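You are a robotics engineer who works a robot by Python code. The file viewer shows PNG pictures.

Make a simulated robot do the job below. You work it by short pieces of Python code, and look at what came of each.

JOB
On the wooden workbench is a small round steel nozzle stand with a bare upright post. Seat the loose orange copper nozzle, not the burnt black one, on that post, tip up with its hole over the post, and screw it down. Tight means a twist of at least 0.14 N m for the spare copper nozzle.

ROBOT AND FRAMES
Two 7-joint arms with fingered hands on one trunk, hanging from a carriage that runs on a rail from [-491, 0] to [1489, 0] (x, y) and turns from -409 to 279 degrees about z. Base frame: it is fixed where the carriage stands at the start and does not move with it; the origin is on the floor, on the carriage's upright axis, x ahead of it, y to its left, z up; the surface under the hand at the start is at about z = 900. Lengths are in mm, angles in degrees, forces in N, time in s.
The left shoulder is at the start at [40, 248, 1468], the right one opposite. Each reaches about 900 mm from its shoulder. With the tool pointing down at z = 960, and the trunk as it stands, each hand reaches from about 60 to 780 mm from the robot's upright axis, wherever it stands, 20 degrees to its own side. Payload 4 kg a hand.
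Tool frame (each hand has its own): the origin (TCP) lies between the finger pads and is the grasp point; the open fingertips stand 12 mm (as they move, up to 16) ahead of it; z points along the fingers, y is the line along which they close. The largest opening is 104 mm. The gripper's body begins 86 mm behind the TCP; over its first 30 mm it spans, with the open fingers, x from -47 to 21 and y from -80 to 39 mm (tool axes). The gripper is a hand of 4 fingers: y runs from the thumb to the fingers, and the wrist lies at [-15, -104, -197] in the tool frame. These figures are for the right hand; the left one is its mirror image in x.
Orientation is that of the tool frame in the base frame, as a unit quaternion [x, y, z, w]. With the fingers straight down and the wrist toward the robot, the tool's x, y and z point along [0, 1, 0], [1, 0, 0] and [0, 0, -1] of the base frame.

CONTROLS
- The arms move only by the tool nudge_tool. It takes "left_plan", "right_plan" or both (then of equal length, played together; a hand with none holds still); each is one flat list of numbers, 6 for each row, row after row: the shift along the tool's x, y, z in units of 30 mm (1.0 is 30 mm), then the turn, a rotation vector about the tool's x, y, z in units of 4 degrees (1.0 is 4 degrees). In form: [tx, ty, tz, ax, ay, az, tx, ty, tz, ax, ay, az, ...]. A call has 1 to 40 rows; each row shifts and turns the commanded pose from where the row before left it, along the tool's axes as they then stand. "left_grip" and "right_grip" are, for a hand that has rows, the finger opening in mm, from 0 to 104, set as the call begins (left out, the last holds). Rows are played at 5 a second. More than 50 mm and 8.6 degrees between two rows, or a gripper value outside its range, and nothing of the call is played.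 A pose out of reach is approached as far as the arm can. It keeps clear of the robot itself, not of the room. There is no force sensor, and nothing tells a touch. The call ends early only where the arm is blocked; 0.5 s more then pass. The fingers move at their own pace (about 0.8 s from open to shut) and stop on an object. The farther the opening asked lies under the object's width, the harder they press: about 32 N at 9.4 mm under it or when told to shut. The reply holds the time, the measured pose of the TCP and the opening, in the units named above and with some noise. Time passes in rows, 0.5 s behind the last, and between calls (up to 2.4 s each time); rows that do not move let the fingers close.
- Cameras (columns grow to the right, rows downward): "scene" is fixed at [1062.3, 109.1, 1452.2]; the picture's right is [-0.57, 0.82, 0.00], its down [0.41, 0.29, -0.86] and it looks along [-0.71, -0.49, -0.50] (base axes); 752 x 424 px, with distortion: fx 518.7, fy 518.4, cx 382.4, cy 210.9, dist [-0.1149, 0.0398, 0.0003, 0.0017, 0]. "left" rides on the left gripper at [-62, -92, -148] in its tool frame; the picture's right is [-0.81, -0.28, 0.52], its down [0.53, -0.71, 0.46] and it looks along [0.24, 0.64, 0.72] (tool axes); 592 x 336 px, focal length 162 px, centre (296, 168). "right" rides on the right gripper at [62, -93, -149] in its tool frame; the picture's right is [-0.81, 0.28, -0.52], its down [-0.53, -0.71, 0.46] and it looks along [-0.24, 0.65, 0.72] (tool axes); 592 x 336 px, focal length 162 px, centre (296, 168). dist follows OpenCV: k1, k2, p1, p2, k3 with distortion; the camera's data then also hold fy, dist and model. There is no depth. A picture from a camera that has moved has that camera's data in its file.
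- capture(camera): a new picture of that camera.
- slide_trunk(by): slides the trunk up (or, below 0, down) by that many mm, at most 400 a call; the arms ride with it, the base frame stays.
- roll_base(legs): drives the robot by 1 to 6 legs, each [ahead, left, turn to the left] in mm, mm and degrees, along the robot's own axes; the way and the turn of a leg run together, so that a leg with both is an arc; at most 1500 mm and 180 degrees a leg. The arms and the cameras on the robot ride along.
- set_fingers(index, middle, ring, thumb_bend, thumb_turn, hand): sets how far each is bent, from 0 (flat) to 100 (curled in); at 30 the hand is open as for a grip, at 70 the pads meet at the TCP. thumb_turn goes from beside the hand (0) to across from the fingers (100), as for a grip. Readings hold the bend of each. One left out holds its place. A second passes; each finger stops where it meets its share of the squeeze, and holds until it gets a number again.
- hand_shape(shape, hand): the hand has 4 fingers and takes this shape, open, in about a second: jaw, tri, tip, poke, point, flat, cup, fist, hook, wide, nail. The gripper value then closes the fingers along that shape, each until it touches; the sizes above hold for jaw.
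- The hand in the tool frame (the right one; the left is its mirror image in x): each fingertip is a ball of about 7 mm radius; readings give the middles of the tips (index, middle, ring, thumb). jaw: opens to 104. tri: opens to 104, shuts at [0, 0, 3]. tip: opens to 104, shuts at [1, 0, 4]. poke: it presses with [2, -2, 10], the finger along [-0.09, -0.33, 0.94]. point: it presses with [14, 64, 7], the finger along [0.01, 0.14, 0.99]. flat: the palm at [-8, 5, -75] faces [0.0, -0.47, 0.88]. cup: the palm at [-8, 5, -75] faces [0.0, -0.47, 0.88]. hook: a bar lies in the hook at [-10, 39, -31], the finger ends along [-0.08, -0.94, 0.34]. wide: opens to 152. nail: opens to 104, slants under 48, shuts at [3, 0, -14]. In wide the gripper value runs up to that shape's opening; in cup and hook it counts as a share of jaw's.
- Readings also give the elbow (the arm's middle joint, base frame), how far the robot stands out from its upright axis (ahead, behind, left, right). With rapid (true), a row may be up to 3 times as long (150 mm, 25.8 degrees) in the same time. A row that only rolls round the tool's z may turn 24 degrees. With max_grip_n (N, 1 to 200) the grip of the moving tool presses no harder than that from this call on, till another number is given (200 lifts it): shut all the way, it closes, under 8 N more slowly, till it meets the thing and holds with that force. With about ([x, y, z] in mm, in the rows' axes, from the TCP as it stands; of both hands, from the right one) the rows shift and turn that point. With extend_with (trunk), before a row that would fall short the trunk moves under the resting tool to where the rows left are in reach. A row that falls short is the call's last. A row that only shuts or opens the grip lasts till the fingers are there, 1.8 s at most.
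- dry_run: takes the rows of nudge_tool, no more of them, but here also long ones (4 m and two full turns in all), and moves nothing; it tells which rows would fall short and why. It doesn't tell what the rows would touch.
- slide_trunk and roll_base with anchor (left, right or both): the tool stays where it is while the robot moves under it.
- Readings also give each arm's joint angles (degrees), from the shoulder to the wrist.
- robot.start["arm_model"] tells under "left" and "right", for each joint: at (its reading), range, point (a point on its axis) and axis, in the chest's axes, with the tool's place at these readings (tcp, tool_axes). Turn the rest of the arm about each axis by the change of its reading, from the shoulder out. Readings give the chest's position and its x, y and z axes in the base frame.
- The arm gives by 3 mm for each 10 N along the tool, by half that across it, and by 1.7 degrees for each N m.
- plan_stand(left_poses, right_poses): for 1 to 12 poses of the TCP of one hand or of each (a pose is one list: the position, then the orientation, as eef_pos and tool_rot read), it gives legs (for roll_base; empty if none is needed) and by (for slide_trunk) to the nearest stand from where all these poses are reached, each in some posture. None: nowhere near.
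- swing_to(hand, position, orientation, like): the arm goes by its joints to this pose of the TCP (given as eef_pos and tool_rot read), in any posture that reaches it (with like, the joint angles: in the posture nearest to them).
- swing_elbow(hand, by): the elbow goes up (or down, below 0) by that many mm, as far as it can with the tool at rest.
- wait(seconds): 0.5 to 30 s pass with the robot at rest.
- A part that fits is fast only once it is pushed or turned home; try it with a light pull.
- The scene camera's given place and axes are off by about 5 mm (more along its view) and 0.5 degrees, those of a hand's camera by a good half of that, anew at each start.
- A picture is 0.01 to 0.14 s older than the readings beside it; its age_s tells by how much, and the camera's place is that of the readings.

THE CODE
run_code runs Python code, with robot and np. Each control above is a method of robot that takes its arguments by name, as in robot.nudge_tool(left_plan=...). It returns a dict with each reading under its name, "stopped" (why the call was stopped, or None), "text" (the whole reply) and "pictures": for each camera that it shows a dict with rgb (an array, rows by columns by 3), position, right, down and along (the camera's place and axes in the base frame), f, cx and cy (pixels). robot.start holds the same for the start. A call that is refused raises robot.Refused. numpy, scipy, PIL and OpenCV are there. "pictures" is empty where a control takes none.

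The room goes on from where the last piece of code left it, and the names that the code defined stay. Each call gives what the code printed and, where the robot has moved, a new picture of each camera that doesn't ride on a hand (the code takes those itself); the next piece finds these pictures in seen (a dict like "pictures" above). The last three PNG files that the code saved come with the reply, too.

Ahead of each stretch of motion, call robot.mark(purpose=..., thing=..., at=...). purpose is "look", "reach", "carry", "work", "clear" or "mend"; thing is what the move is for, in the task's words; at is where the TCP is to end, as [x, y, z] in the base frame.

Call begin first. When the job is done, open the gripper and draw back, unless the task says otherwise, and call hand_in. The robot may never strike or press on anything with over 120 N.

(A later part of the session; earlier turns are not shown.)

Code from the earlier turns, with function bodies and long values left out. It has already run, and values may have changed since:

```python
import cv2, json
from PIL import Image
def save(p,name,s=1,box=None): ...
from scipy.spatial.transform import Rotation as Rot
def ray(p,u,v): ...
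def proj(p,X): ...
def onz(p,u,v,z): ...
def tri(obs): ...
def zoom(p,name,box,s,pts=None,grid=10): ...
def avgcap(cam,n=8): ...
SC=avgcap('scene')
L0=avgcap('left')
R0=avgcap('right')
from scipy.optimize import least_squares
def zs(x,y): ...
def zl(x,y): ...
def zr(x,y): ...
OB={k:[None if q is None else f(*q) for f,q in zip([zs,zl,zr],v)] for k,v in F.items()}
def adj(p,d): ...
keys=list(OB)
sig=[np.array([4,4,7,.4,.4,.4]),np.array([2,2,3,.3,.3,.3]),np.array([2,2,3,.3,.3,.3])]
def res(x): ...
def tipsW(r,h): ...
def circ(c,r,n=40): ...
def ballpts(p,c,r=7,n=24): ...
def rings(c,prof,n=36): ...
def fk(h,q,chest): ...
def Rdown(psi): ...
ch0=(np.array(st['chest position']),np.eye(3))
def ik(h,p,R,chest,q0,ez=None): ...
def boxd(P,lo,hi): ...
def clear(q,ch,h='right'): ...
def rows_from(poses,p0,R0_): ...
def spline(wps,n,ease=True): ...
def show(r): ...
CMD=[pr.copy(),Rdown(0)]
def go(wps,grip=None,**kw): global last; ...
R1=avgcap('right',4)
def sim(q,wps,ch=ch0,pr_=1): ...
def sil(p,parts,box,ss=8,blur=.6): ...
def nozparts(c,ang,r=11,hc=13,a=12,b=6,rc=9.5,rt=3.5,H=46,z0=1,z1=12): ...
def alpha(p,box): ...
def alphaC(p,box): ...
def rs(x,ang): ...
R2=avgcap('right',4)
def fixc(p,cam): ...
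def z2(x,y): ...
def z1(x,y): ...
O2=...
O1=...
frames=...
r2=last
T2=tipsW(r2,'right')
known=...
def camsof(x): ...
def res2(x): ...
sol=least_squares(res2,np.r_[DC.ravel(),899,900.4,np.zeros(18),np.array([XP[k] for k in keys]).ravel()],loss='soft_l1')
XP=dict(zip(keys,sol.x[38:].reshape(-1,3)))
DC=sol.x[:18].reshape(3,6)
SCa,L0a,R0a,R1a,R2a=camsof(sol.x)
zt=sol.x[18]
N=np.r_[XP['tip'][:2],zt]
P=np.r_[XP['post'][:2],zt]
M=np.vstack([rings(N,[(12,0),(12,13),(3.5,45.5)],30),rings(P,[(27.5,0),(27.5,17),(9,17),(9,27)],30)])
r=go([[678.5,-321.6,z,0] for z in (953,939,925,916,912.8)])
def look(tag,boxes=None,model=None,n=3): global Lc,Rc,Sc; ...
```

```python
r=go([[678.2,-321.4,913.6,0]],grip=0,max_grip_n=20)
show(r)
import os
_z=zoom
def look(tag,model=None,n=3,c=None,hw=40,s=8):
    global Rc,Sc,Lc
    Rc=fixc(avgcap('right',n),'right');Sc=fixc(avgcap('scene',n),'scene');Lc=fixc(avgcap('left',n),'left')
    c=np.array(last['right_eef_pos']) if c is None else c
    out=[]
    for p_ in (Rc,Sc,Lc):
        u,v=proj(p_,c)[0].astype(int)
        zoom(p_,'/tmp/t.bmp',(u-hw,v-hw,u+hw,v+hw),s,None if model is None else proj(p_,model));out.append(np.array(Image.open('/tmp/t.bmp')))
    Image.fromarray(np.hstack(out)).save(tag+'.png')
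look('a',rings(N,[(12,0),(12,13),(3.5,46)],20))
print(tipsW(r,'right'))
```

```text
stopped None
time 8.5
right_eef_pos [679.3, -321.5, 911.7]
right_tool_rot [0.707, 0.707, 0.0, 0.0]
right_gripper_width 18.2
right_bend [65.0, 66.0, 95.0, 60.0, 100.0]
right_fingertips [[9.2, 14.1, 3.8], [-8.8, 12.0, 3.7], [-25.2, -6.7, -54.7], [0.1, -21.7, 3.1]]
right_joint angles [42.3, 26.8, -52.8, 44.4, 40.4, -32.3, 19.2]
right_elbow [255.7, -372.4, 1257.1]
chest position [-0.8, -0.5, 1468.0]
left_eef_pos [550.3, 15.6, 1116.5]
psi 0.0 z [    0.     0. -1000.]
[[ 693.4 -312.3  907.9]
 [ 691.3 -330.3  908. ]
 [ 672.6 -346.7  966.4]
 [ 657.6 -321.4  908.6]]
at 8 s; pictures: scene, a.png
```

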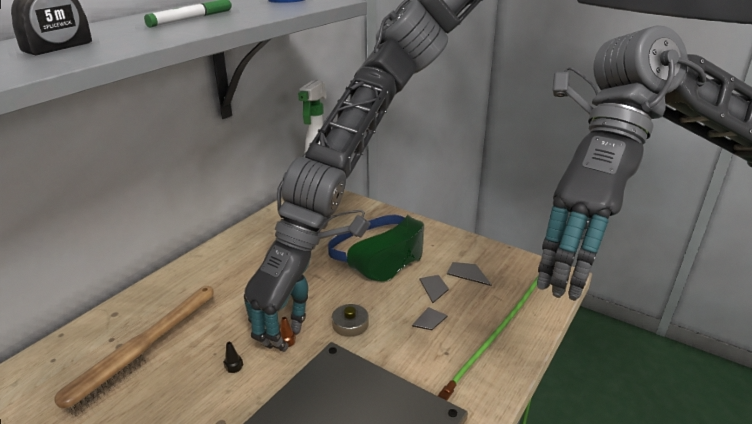

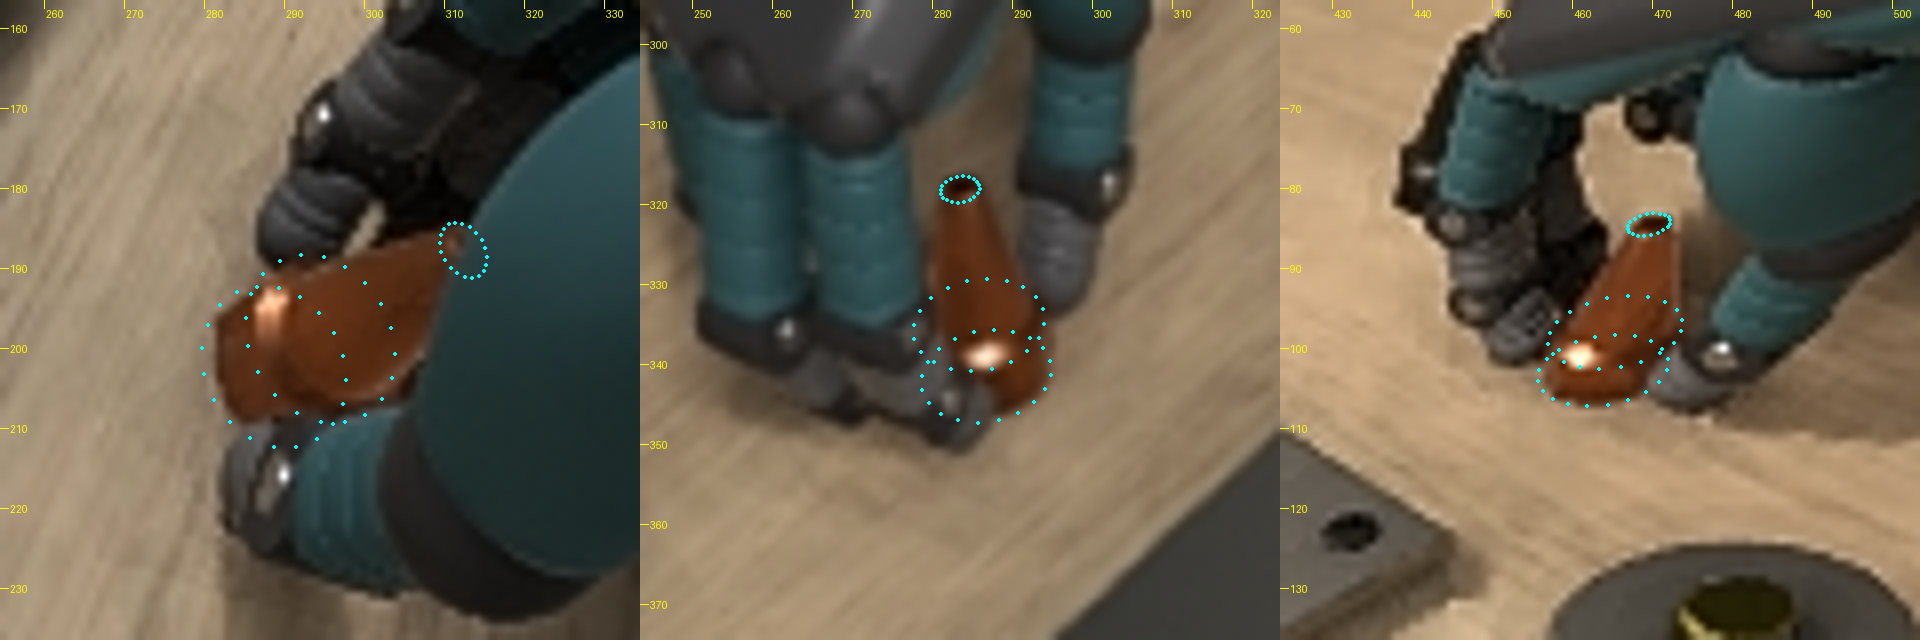

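```python
OFF=np.array([.6,-2.0,0])
def tcp_for(psi,z,c=None,off=None):
    c=P[:2] if c is None else c; off=OFF if off is None else off
    return [*(np.array(c)-(Rdown(psi)@off)[:2]),z,psi]
end=tcp_for(80,946)
wp=[[678.2,-321.4,919,0],[677,-320.6,929,3],[673,-318,940,9],[666,-313.5,949,17],[657,-307.5,954,25],[646,-300,957,33],[634,-292,958,41],[622,-284,958,49],[611,-276.5,957,57],[603,-271,955,65],[597.5,-267.3,952,72],[594.8,-265.5,948.5,77.5],end]
print(robot.dry_run(right_plan=rows_from([(w[:3],Rdown(w[3])) for w in wp],*CMD))['text'])
robot.mark(purpose='carry',thing='copper nozzle',at=[594,-265,936])
r=go(wp)
show(r)
def nozW(r,off=None,dz=12.7):
    R=Rot.from_quat(r['right_tool_rot']).as_matrix();off=OFF if off is None else off
    return np.array(r['right_eef_pos'])+R@(off+[0,0,dz])
print('nozzle bottom',nozW(r),clear(np.array(r['right_joint angles']),ch0))
POST=rings(P,[(27.5,17.5),(8.7,17.5),(8.7,27.6)],20)
look('a',np.vstack([rings(nozW(r),[(12,0),(12,13),(3.5,46)],20),POST]))
look('b')
```

```text
every row is in reach
right fingertips at the last pose, as now bent (base frame): [[587.0, -250.0, 942.0], [605.0, -255.0, 942.0], [617.0, -276.0, 1001.0], [590.0, -287.0, 943.0]]
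stopped None
time 11.5
right_eef_pos [595.2, -265.2, 946.0]
right_tool_rot [0.087, 0.996, 0.001, -0.002]
right_gripper_width 13.7
right_bend [66.0, 68.0, 100.0, 62.0, 100.0]
right_fingertips [[8.3, 12.8, 3.8], [-9.1, 10.7, 3.4], [-25.0, -5.3, -65.5], [0.5, -17.4, 4.0]]
right_joint angles [45.4, 28.8, -50.9, 42.9, 93.6, -65.4, -88.6]
right_elbow [263.3, -384.7, 1277.0]
chest position [-0.8, -0.3, 1467.9]
left_eef_pos [550.4, 15.8, 1116.6]
psi 80.0156416760223 z [  -3.81    2.34 -999.99]
nozzle bottom [ 594.21 -267.04  933.3 ] {'shelf': 9, 'bottle': 81, 'visor': 50, 'wall': 206}
at 12 s; pictures: scene, a.png, b.png
```

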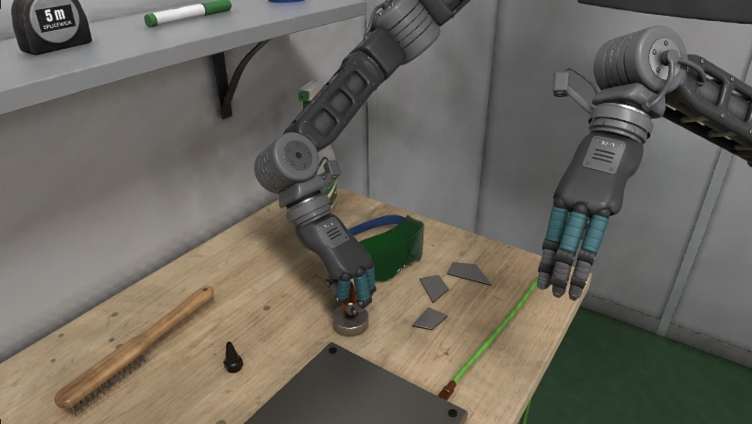

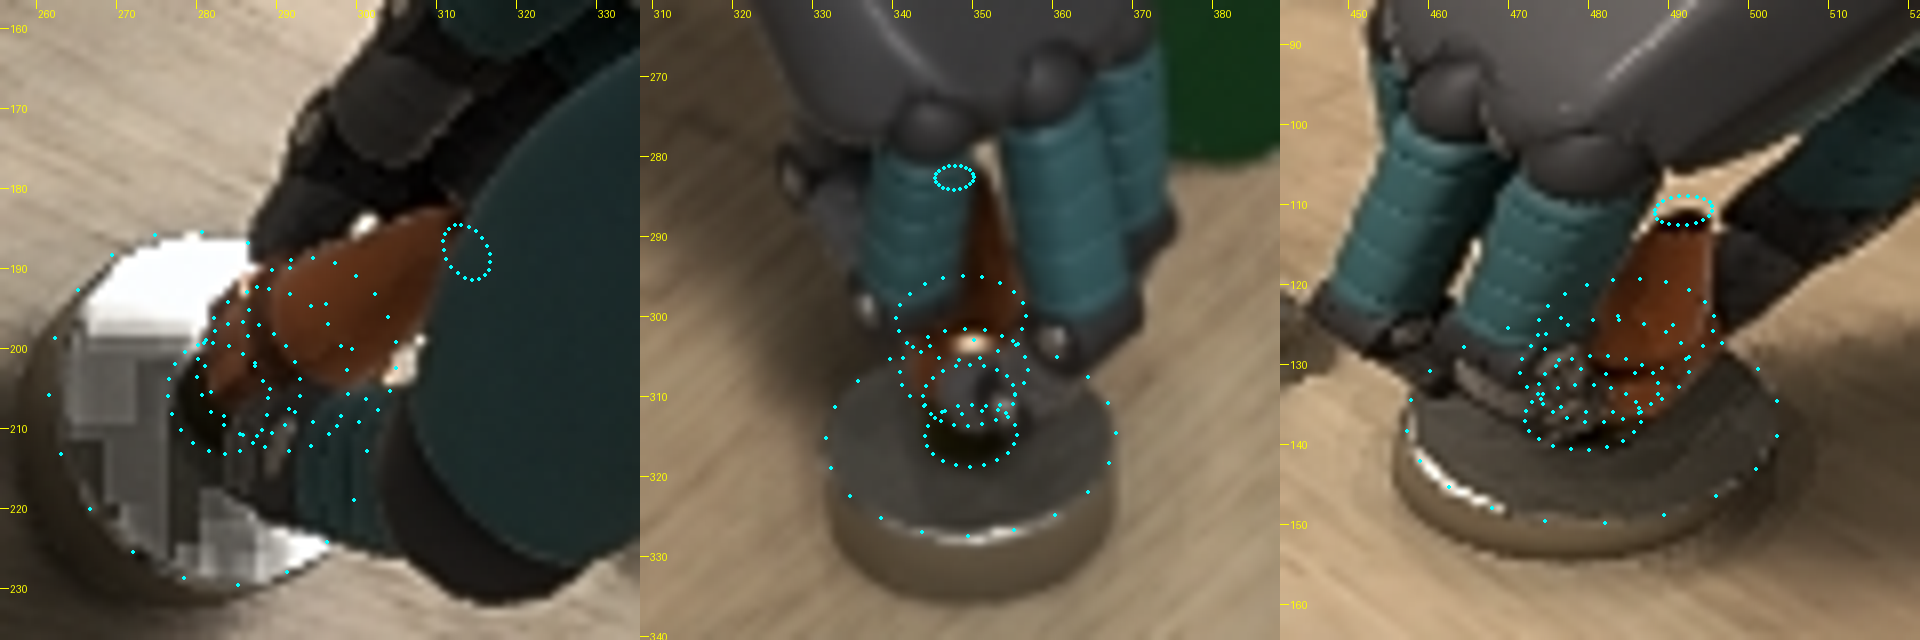

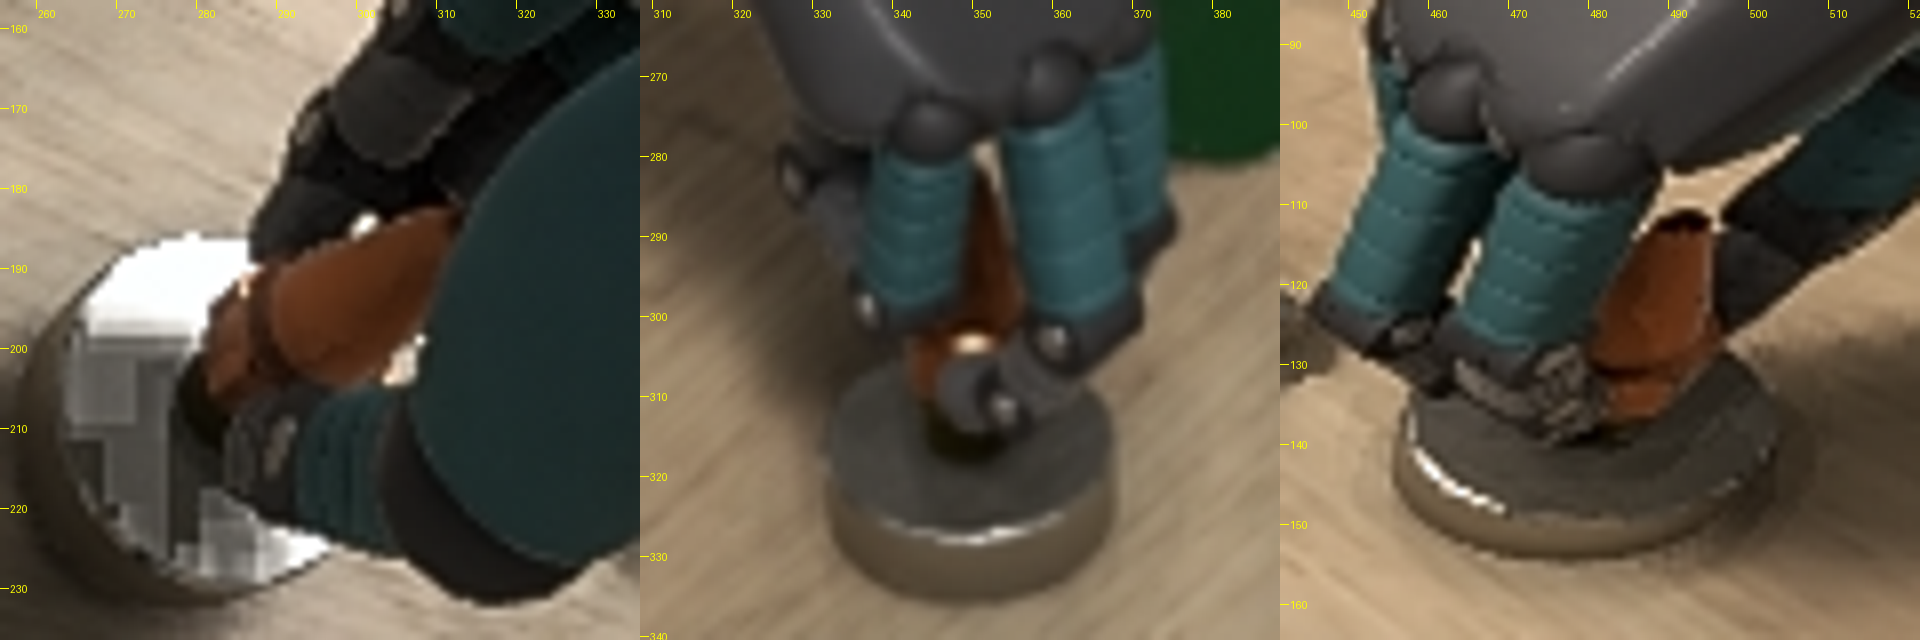

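```python
R4=fixc(avgcap('right',10),'right');S4=fixc(avgcap('scene',10),'scene');L4=fixc(avgcap('left',10),'left');r4=last
def gam(p,g=.55):
    q=dict(p);q['rgb']=np.clip((p['rgbf']/255)**g*255,0,255);return q
zoom(gam(R4),'r.png',(270,172,322,222),22,grid=5)
zoom(gam(S4),'s.png',(328,272,372,324),22,grid=5)
zoom(gam(L4),'l.png',(458,102,508,148),22,grid=5)
```

```text
at 12 s; pictures: r.png, s.png, l.png
```

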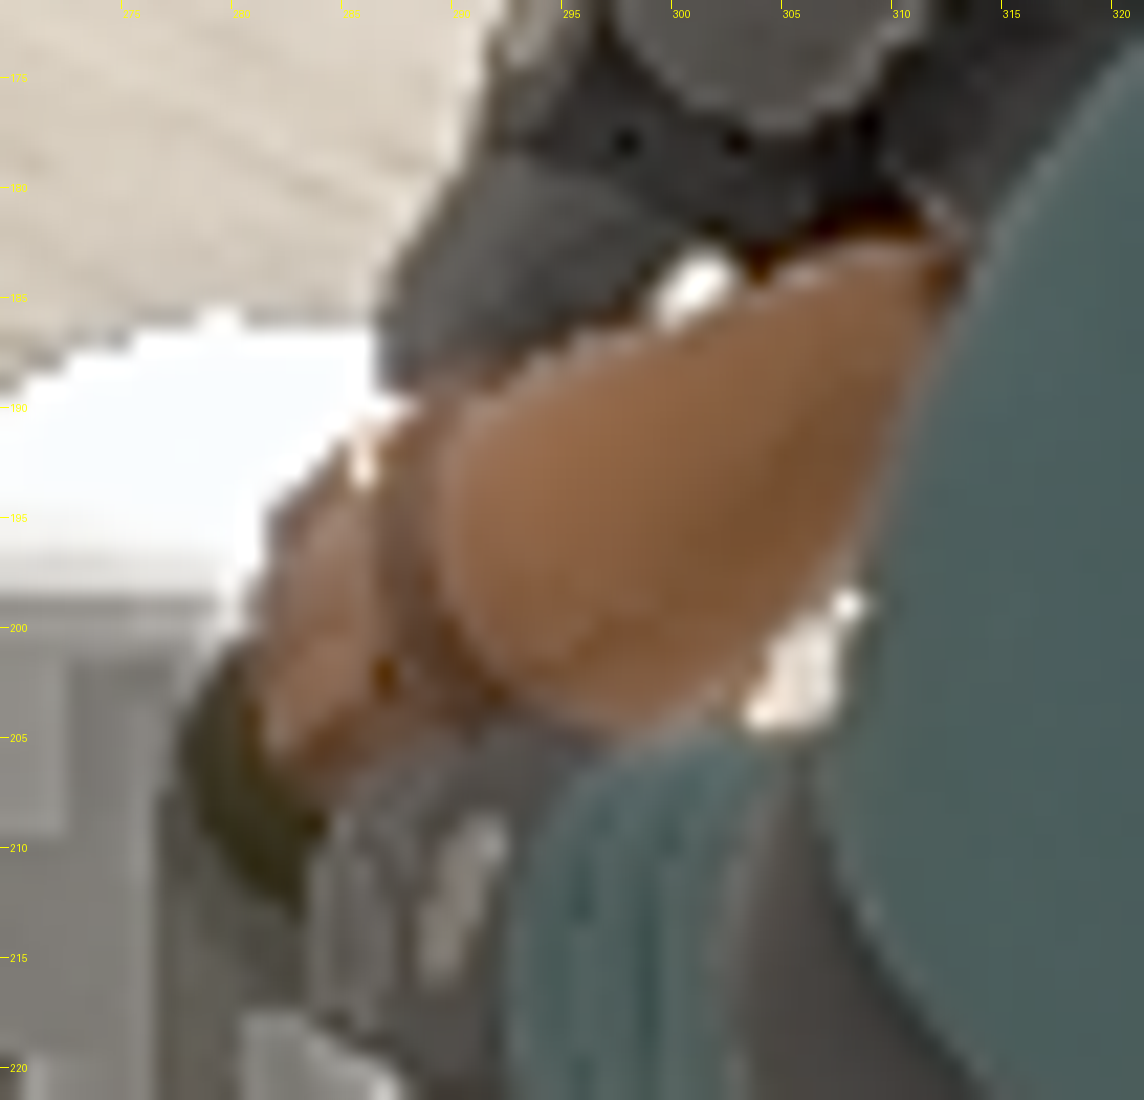

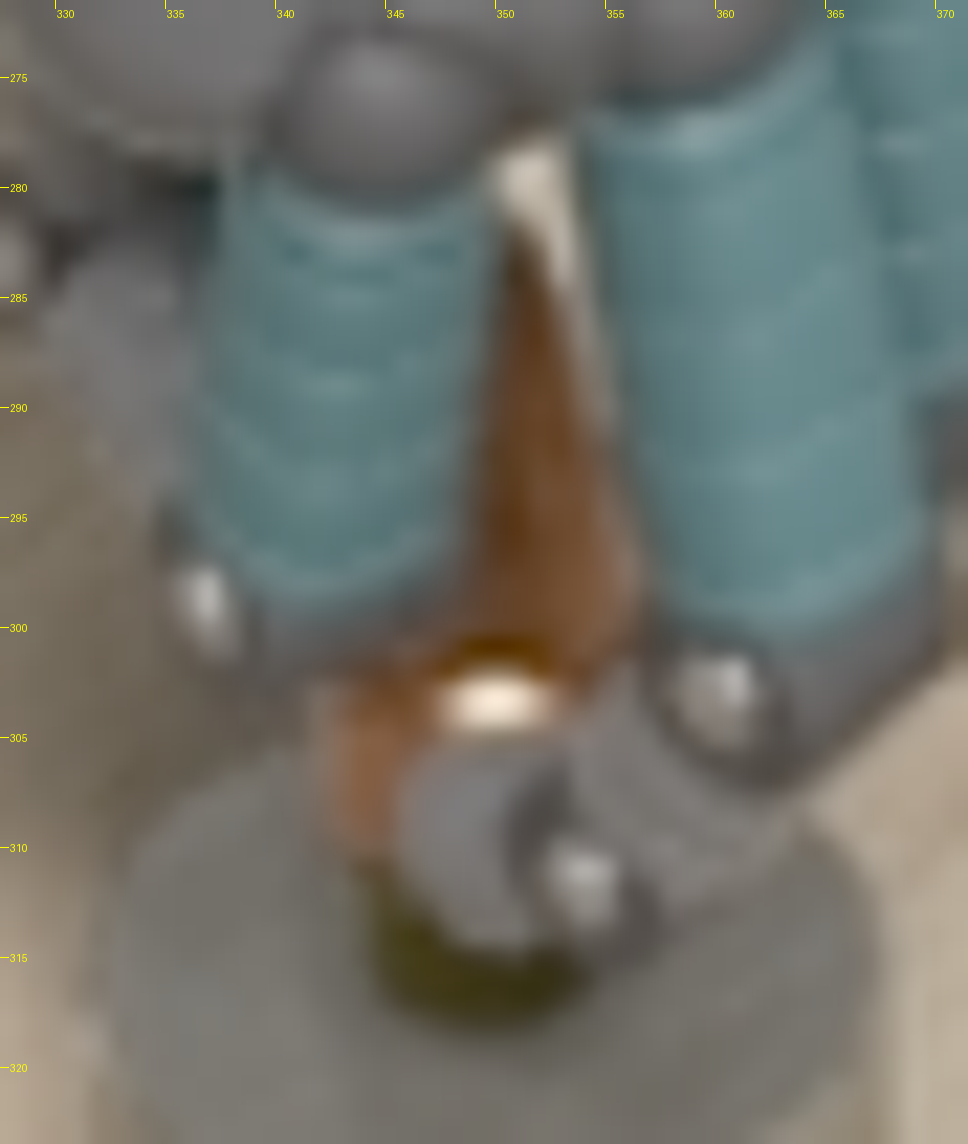

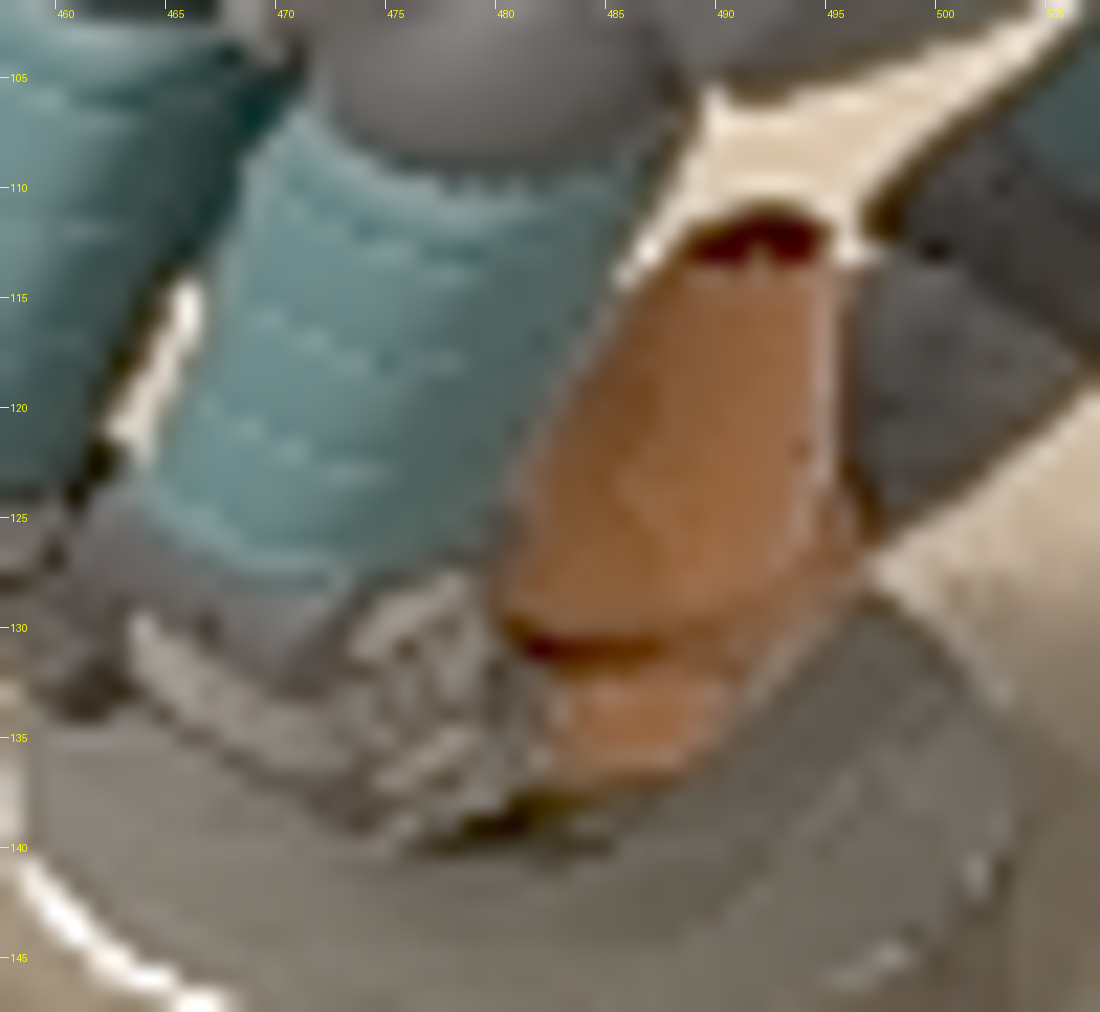

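```python
def px(box,s,L):return np.array([[box[0]+x/s-.5,box[1]+y/s-.5] for x,y in L])
def posed(x,prof,n=72):
    Rm=Rot.from_rotvec(np.radians([x[3],x[4],0])).as_matrix()
    return rings(np.zeros(3),prof,n)@Rm.T+x[:3]
def sd(p,Pn,uv):
    hull=cv2.convexHull(proj(p,Pn).astype(np.float32))
    return np.array([cv2.pointPolygonTest(hull,(float(u),float(v)),True) for u,v in uv])
CONE=[(10.1,12.5),(3.6,45.7)];COL=[(12,0),(12,12)]
bR,bS,bL=(270,172),(328,272),(458,102)
E=[(R4,CONE,px(bR,22,[(520,378),(600,340),(660,322),(760,287),(820,258),(880,243),(830,590),(790,640),(750,685)]),.4),
(R4,CONE,px(bR,22,[(440,500),(450,580),(490,660),(450,430)]),.6),
(R4,COL,px(bR,22,[(268,520),(245,610),(262,740),(340,445)]),.9),
(L4,CONE,px(bL,22,[(838,300),(838,400),(830,480),(760,205),(690,250),(645,295)]),.4),
(L4,CONE,px(bL,22,[(530,635),(600,645),(700,625),(780,575)]),.7),
(L4,COL,px(bL,22,[(560,783),(680,778),(760,700),(860,570)]),.9),
(S4,CONE,px(bS,22,[(540,235),(570,320),(597,430),(635,540)]),.4),
(S4,COL,px(bS,22,[(308,730),(325,820)]),.9)]
def rn(x):return np.concatenate([sd(p_,posed(x,pf),uv)/s for p_,pf,uv,s in E])
xn0=np.r_[nozW(r4),0,0]
s=least_squares(lambda y:rn(xn0+y-10),np.full(5,10.),diff_step=.005)
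xn=xn0+s.x-10
print(xn,np.sqrt(np.diag(np.linalg.inv(s.jac.T@s.jac))),s.fun)
Rt=Rot.from_quat(r4['right_tool_rot']).as_matrix()
print('tool',Rt.T@(xn[:3]-r4['right_eef_pos']),Rt.T@Rot.from_rotvec(np.radians([xn[3],xn[4],0])).apply([0,0,1]))
M=np.vstack([posed(xn,CONE+COL,30)])
zoom(gam(R4),'r.png',(255,172,322,236),16,proj(R4,np.vstack([M,rings(P,[(27.5,17),(27.5,0),(8.7,17.5)],40)])),grid=5)
zoom(gam(S4),'s.png',(328,272,372,338),16,proj(S4,M),grid=5)
zoom(gam(L4),'l.png',(450,102,508,158),16,proj(L4,M),grid=5)
```

```text
[ 593.77 -265.81  935.52    0.08   -3.13] [0.33 0.45 0.39 0.91 0.7 ] [ 0.4  -0.39  0.13  0.47 -0.17  0.67 -0.7  -0.7  -0.34  2.55  3.01  2.81  0.9  -0.86 -0.98 -1.59 -0.48  2.29 -0.22 -1.34  2.66  1.61  1.92  0.
 -0.3  -0.08  0.13 -1.22 -2.24 -1.05 -1.33  1.01 -0.03 -0.07 -1.33 -0.2  -0.65]
tool [ 1.26 -0.86 10.49] [ 0.06 -0.01 -1.  ]
at 12 s; pictures: r.png, s.png, l.png
```

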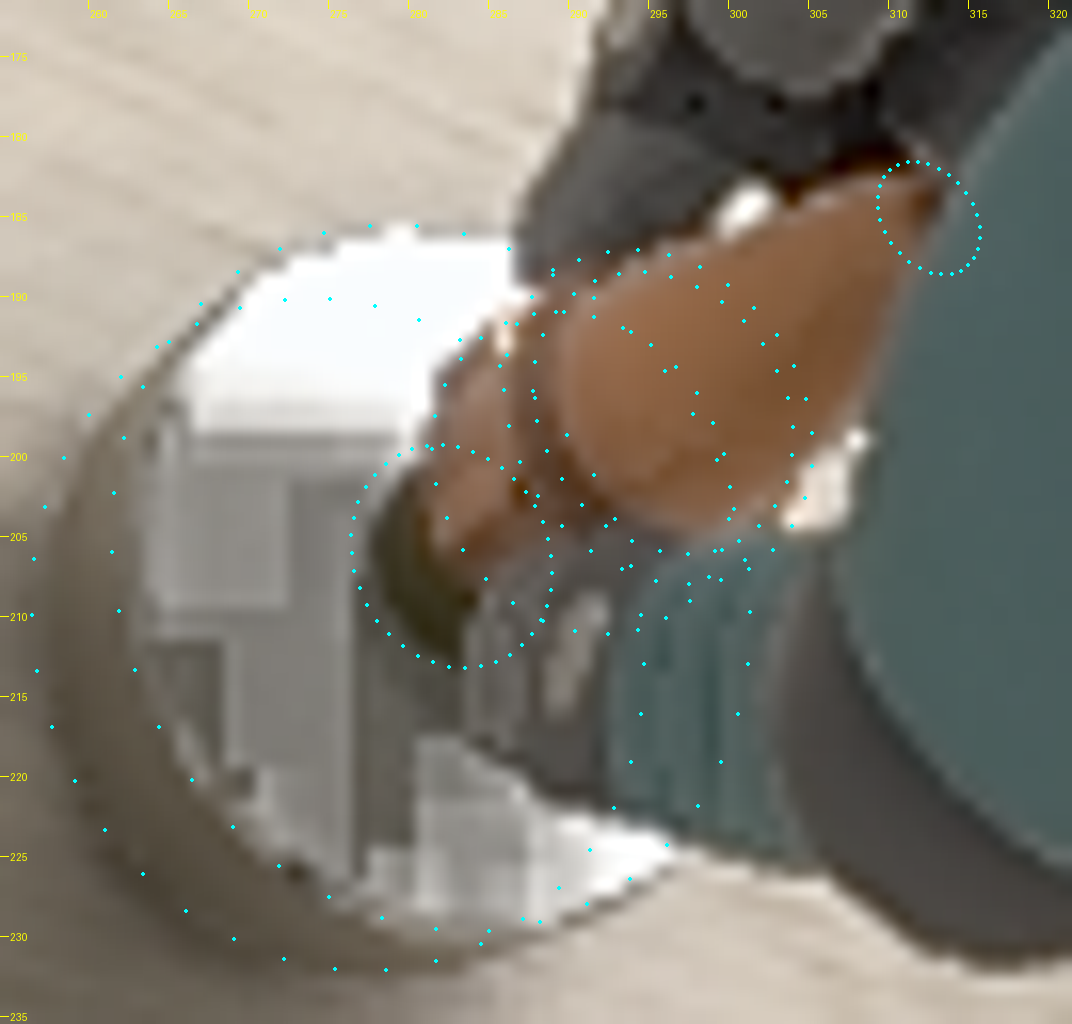

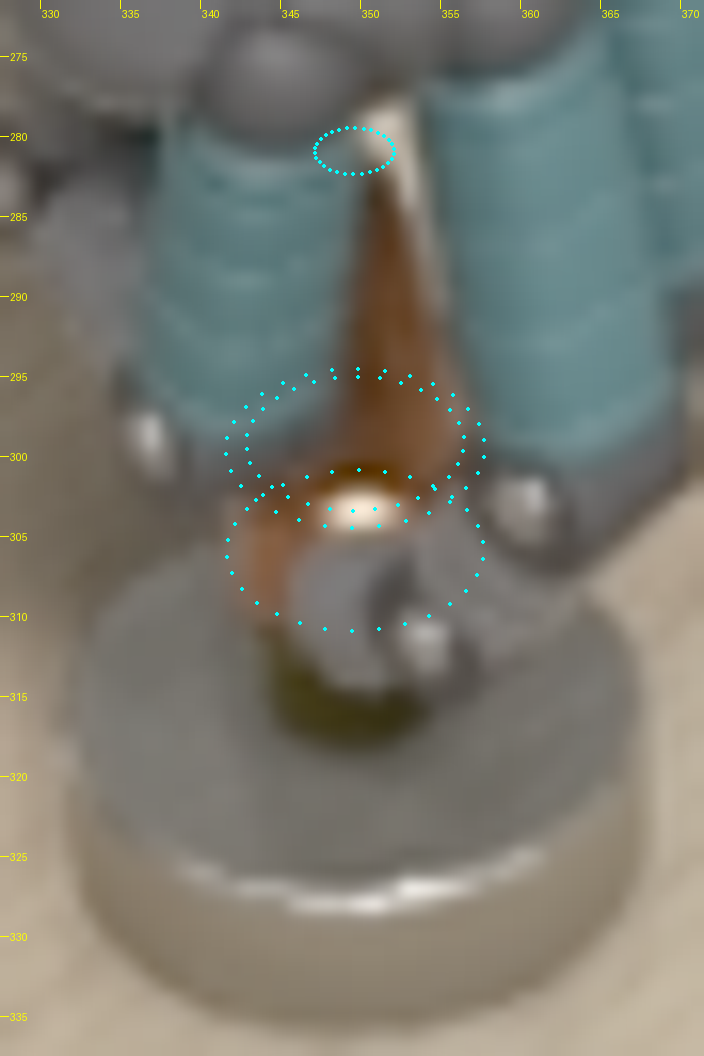

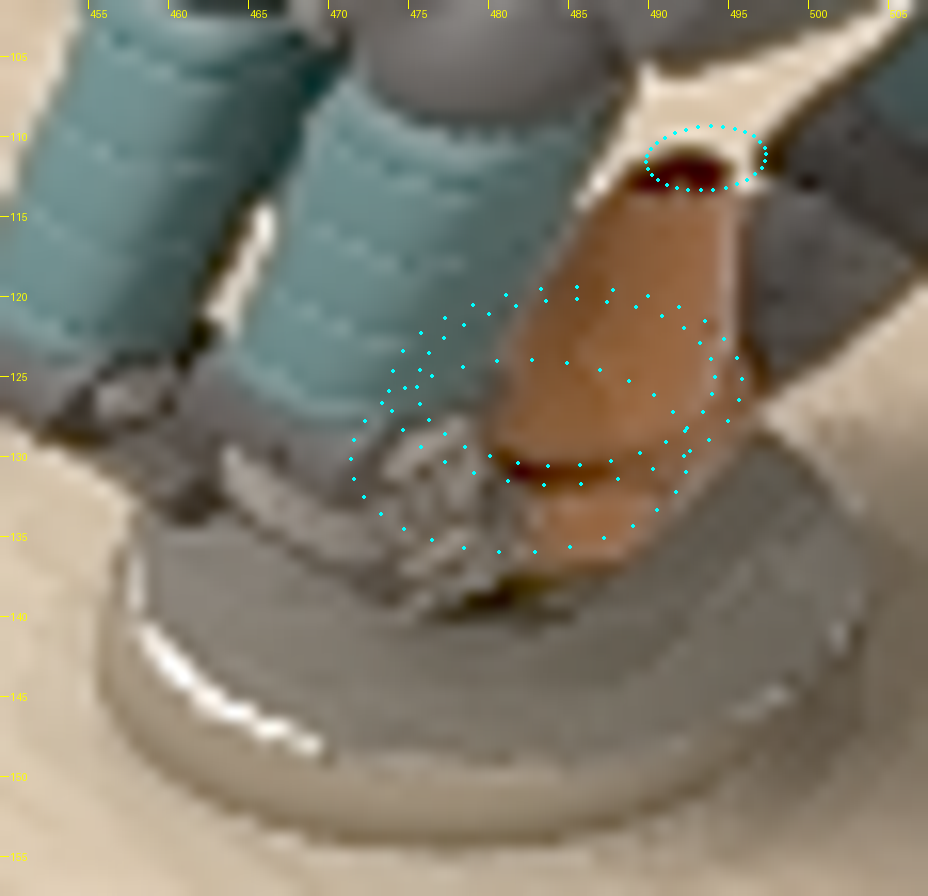

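```python
ST=[(27.5,0),(27.5,17)]
stR=px((255,172),16,[(48,570),(62,480),(75,760),(160,885),(290,955),(400,970),(520,935),(640,875),(110,400),(205,310),(330,243),(480,236)])
stS=px((328,272),16,[(62,730),(68,860),(200,1000),(350,1032),(520,992),(645,850),(643,690),(130,590)])
stL=px((450,102),16,[(98,660),(170,770),(300,828),(460,848),(650,818),(860,600),(810,465),(130,545)])
def shift(p,d):
    q=dict(p);q['cx']=p['cx']+d[0];q['cy']=p['cy']+d[1];return q
def reg(p,uv):
    s=least_squares(lambda d:sd(shift(p,d-10),rings(P,[(d[2]+17.5,1),(d[2]+17.5,16.5)],72),uv),[10,10,10.],diff_step=.01)
    print('reg',s.x-[10,10,-17.5],s.fun);return shift(p,s.x[:2]-10)
R4s,S4s,L4s=reg(R4,stR),reg(S4,stS),reg(L4,stL)
mp={id(R4):R4s,id(S4):S4s,id(L4):L4s}
def rn(x):
    cone=[(x[5],x[6]),(3.6,45.7)]
    o=[sd(mp[id(p_)],posed(x,cone if pf is CONE else COL),uv)/s for p_,pf,uv,s in E]
    o.append((proj(L4s,posed(x,[(0,45.7)],1))[0]-px(bL,22,[(757,243)])[0])/.3)
    o.append([(x[5]-(10.1-(x[6]-12.5)*.196))/.3,(x[6]-14)/2])
    return np.concatenate(o)
xn0=np.r_[nozW(r4),0,0,9.8,14]
s=least_squares(lambda y:rn(xn0+y-10),np.full(7,10.),diff_step=.005)
xn=xn0+s.x-10
print(xn,np.sqrt(np.diag(np.linalg.inv(s.jac.T@s.jac))),s.fun)
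print('tool',Rt.T@(xn[:3]-r4['right_eef_pos']),Rt.T@Rot.from_rotvec(np.radians([xn[3],xn[4],0])).apply([0,0,1]))
M=np.vstack([posed(xn,[(xn[5],xn[6]),(3.6,45.7)]+COL,30)])
zoom(gam(R4),'r.png',(255,172,322,236),16,proj(R4s,np.vstack([M,rings(P,[(27.5,17),(27.5,0),(8.7,17.5)],40)])),grid=5)
zoom(gam(S4),'s.png',(328,272,372,338),16,proj(S4s,M),grid=5)
zoom(gam(L4),'l.png',(450,102,508,158),16,proj(L4s,M),grid=5)
```

```text
reg [ 0.41  0.15 27.5 ] [ 0.24 -0.17 -0.09 -0.27  0.12 -0.02  0.04  0.08 -0.02  0.08  0.32 -0.36]
reg [-0.34  0.14 27.75] [ 0.07 -0.15  0.17 -0.09 -0.04 -0.04  0.07  0.01]
reg [-0.01 -0.14 27.24] [-0.12  0.05  0.2   0.14 -0.19 -0.16  0.22 -0.02]
[ 592.8  -266.45  933.24   -1.9    -1.67    9.78   16.65] [0.34 0.43 0.39 0.73 0.59 0.15 0.6 ] [ 0.59 -0.27  0.2   0.46 -0.24  0.55 -1.16 -1.   -0.48  1.07  0.98  0.58  0.21 -0.17  0.31  0.02 -0.38  0.38 -0.53 -0.34  0.3   1.55  1.7  -1.25
 -1.39 -0.86 -0.03 -0.29 -1.24 -0.02 -0.85  0.27 -0.56 -0.43 -1.51  0.02  0.12  0.88  0.4   1.66  1.32]
tool [ 2.1  -1.66 12.76] [ 0.04  0.03 -1.  ]
at 12 s; pictures: r.png, s.png, l.png
```

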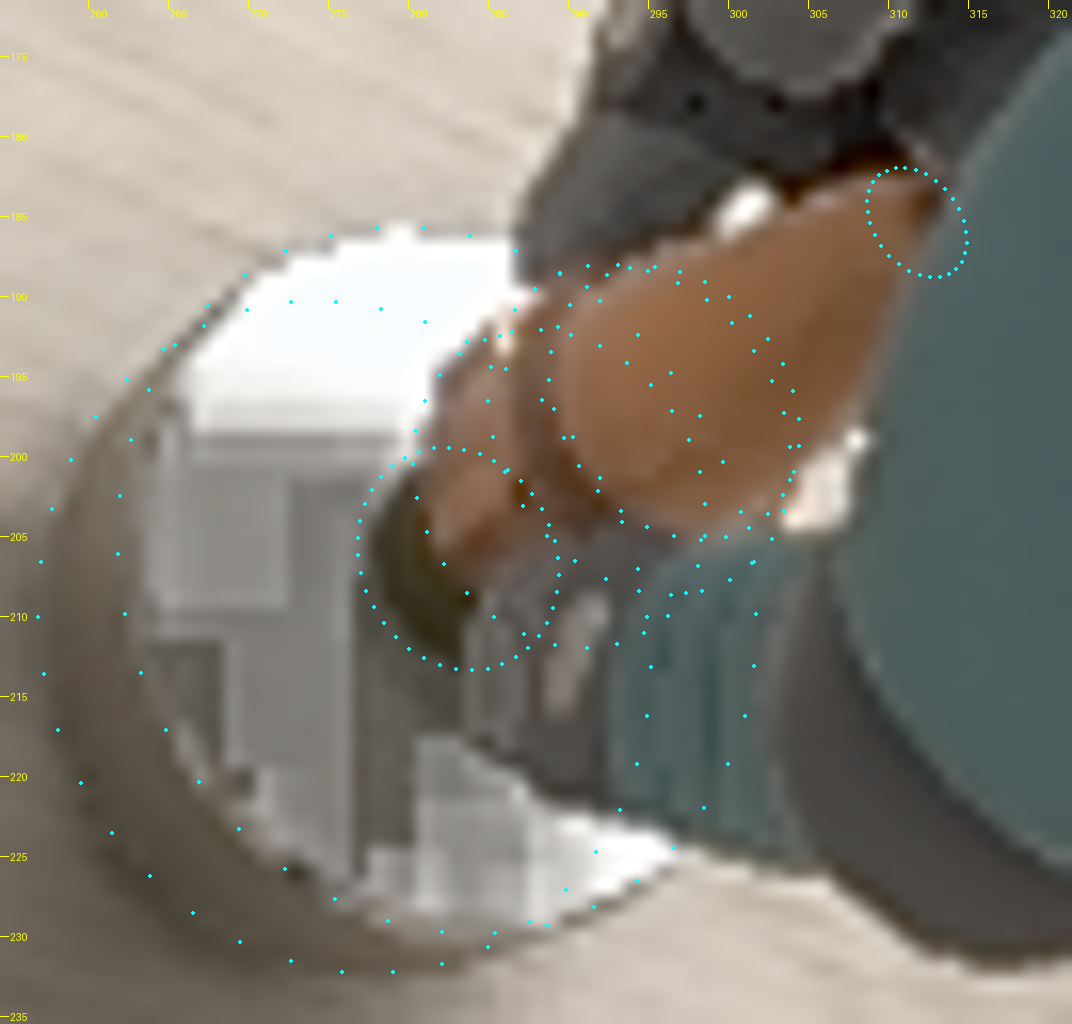

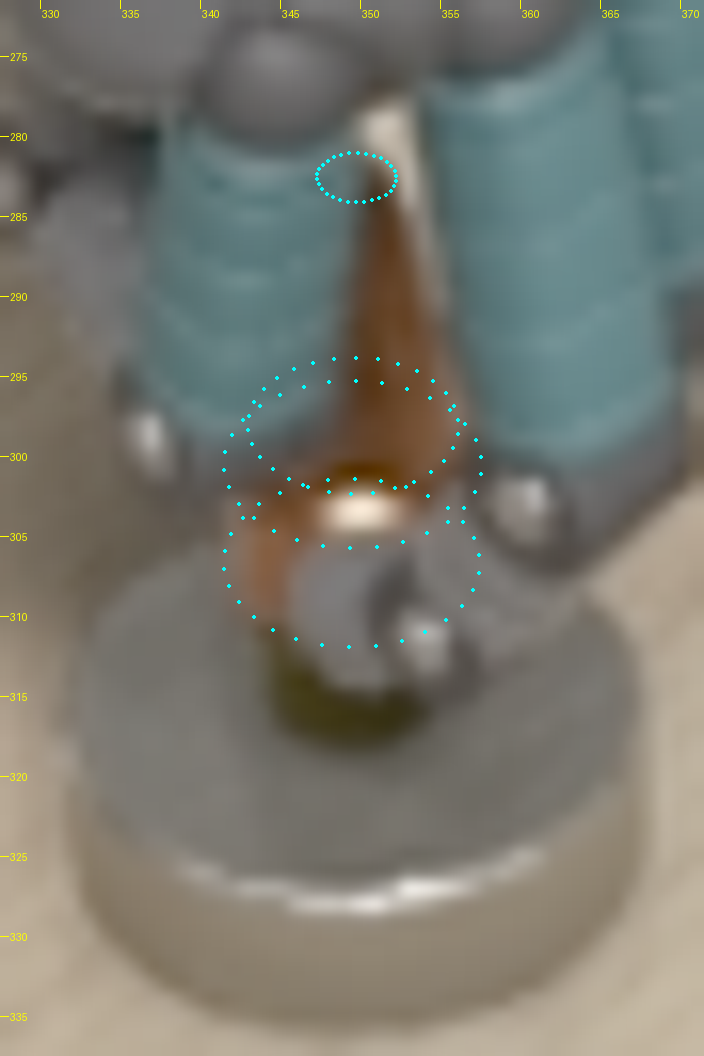

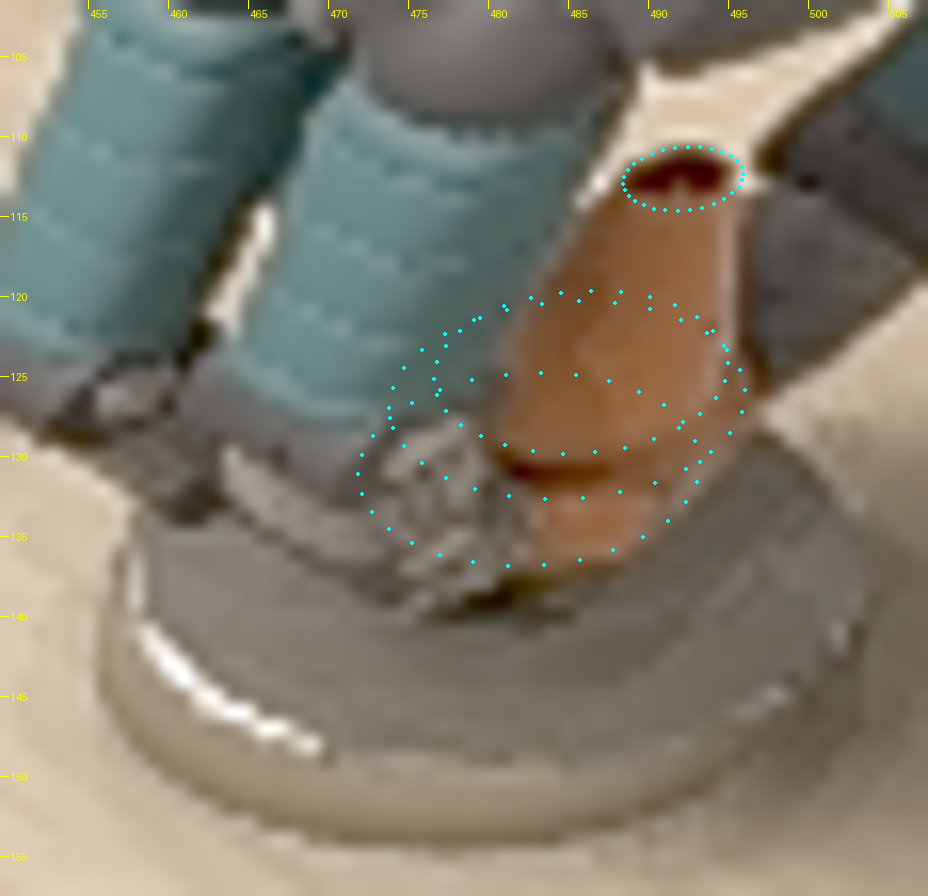

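```python
NB=Rt.T@(xn[:3]-r4['right_eef_pos'])   # nozzle bottom in tool frame
def gop(poses,grip=None,**kw):
    global last
    a=dict(right_plan=rows_from(poses,*CMD),**kw)
    if grip is not None:a['right_grip']=grip
    last=robot.nudge_tool(**a);CMD[0],CMD[1]=np.array(poses[-1][0],float),poses[-1][1]
    return last
def nb(r):return np.array(r['right_eef_pos'])+Rot.from_quat(r['right_tool_rot']).as_matrix()@NB
b0=CMD[0]+CMD[1]@NB;print('cmd bottom',b0,'actual',nb(r4))
TILT=np.array([1.4,1.3,0])
poses=[]
for t in (.5,1):
    R_=Rot.from_rotvec(np.radians(TILT*t)).as_matrix()@Rdown(80)
    b=b0+t*np.array([.3,-.4,-4.5]);poses.append((b-R_@NB,R_))
r=gop(poses);show(r);print('cmd bottom',CMD[0]+CMD[1]@NB,'actual',nb(r))
look('b',hw=30,s=10)
```

```text
cmd bottom [ 591.69 -266.27  933.24] actual [ 592.8  -266.45  933.24]
stopped None
time 12.3
right_eef_pos [594.4, -265.8, 943.3]
right_tool_rot [0.086, 0.996, 0.013, -0.012]
right_gripper_width 13.8
right_bend [66.0, 69.0, 100.0, 62.0, 100.0]
right_fingertips [[8.3, 12.8, 3.8], [-8.1, 9.7, 2.8], [-25.0, -5.3, -65.5], [-0.9, -16.9, 3.3]]
right_joint angles [46.4, 27.1, -50.2, 38.4, 94.9, -66.9, -91.2]
right_elbow [267.8, -377.4, 1274.5]
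chest position [-0.9, -0.5, 1468.0]
left_eef_pos [550.2, 15.5, 1116.4]
psi 80.112160924195 z [ -21.67   27.97 -999.37]
cmd bottom [ 591.99 -266.67  928.74] actual [ 591.77 -266.72  930.56]
at 12 s; pictures: scene, b.png
```

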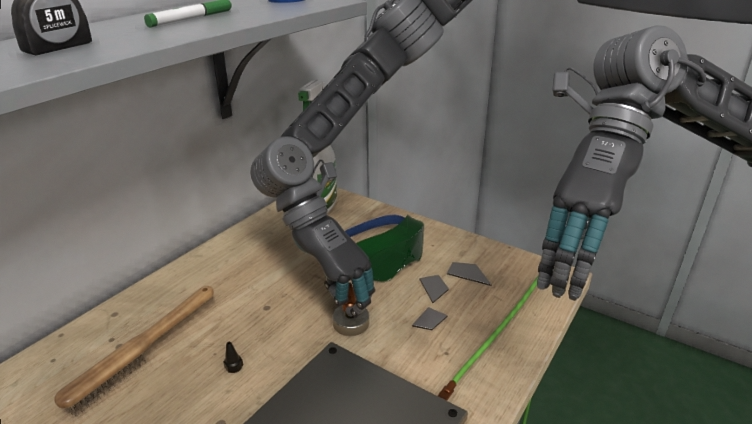

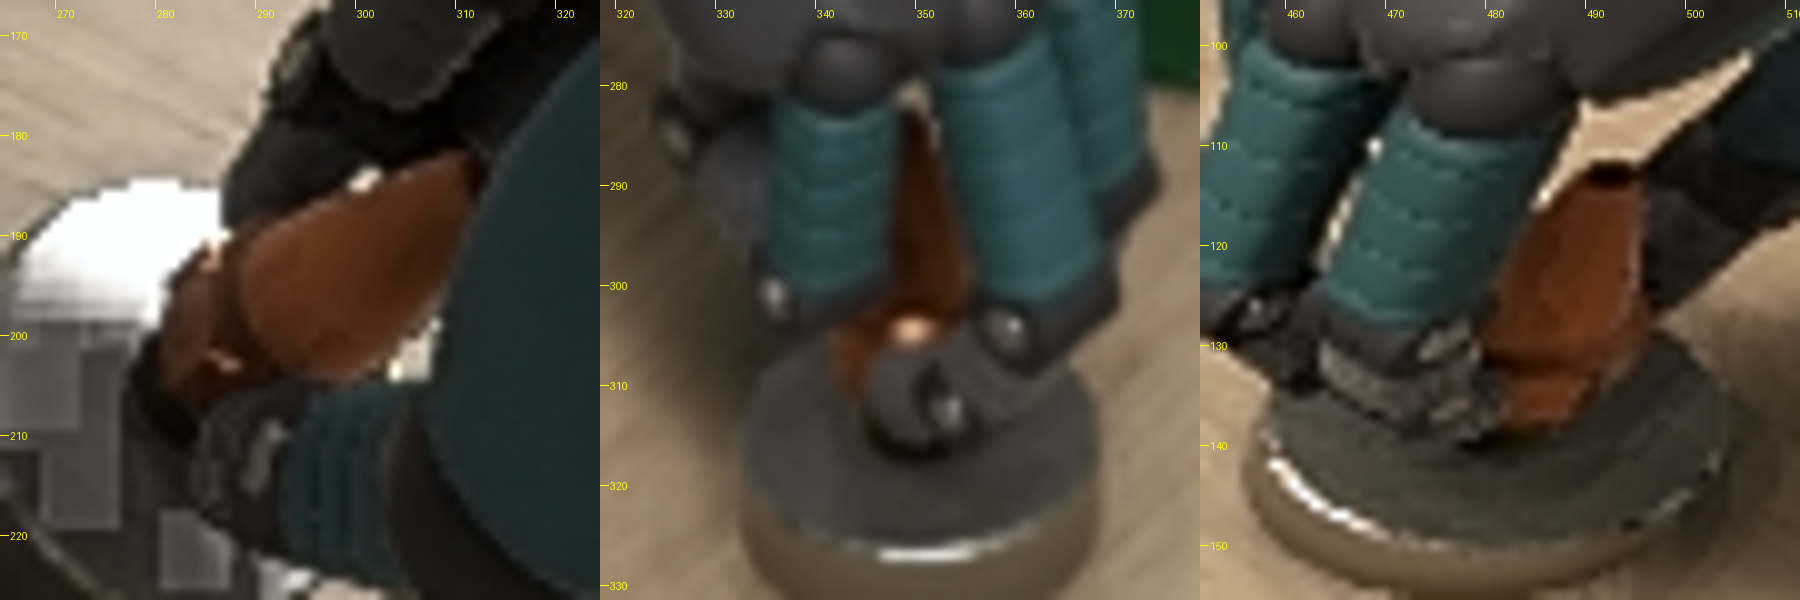

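```python
R5=fixc(avgcap('right',10),'right');S5=fixc(avgcap('scene',10),'scene');L5=fixc(avgcap('left',10),'left');r5=last
def pair(ps,box,s,name,pts=None,g=.6):
    o=[]
    for p_ in ps:
        zoom(gam(p_,g),'/tmp/t.bmp',box,s,None if pts is None else proj(p_,pts),grid=5);o.append(np.array(Image.open('/tmp/t.bmp')))
    Image.fromarray(np.hstack(o)).save(name)
STP=rings(P,[(27.5,0.5),(27.5,17)],36)
pair([SCa,S4,S5],(326,272,374,342),13,'s.png',STP)
pair([L0a,L4,L5],(450,102,510,160),11,'l.png',STP)
pair([R4,R5],(252,172,322,238),13,'r.png',STP)
```

```text
at 12 s; pictures: s.png, l.png, r.png
```

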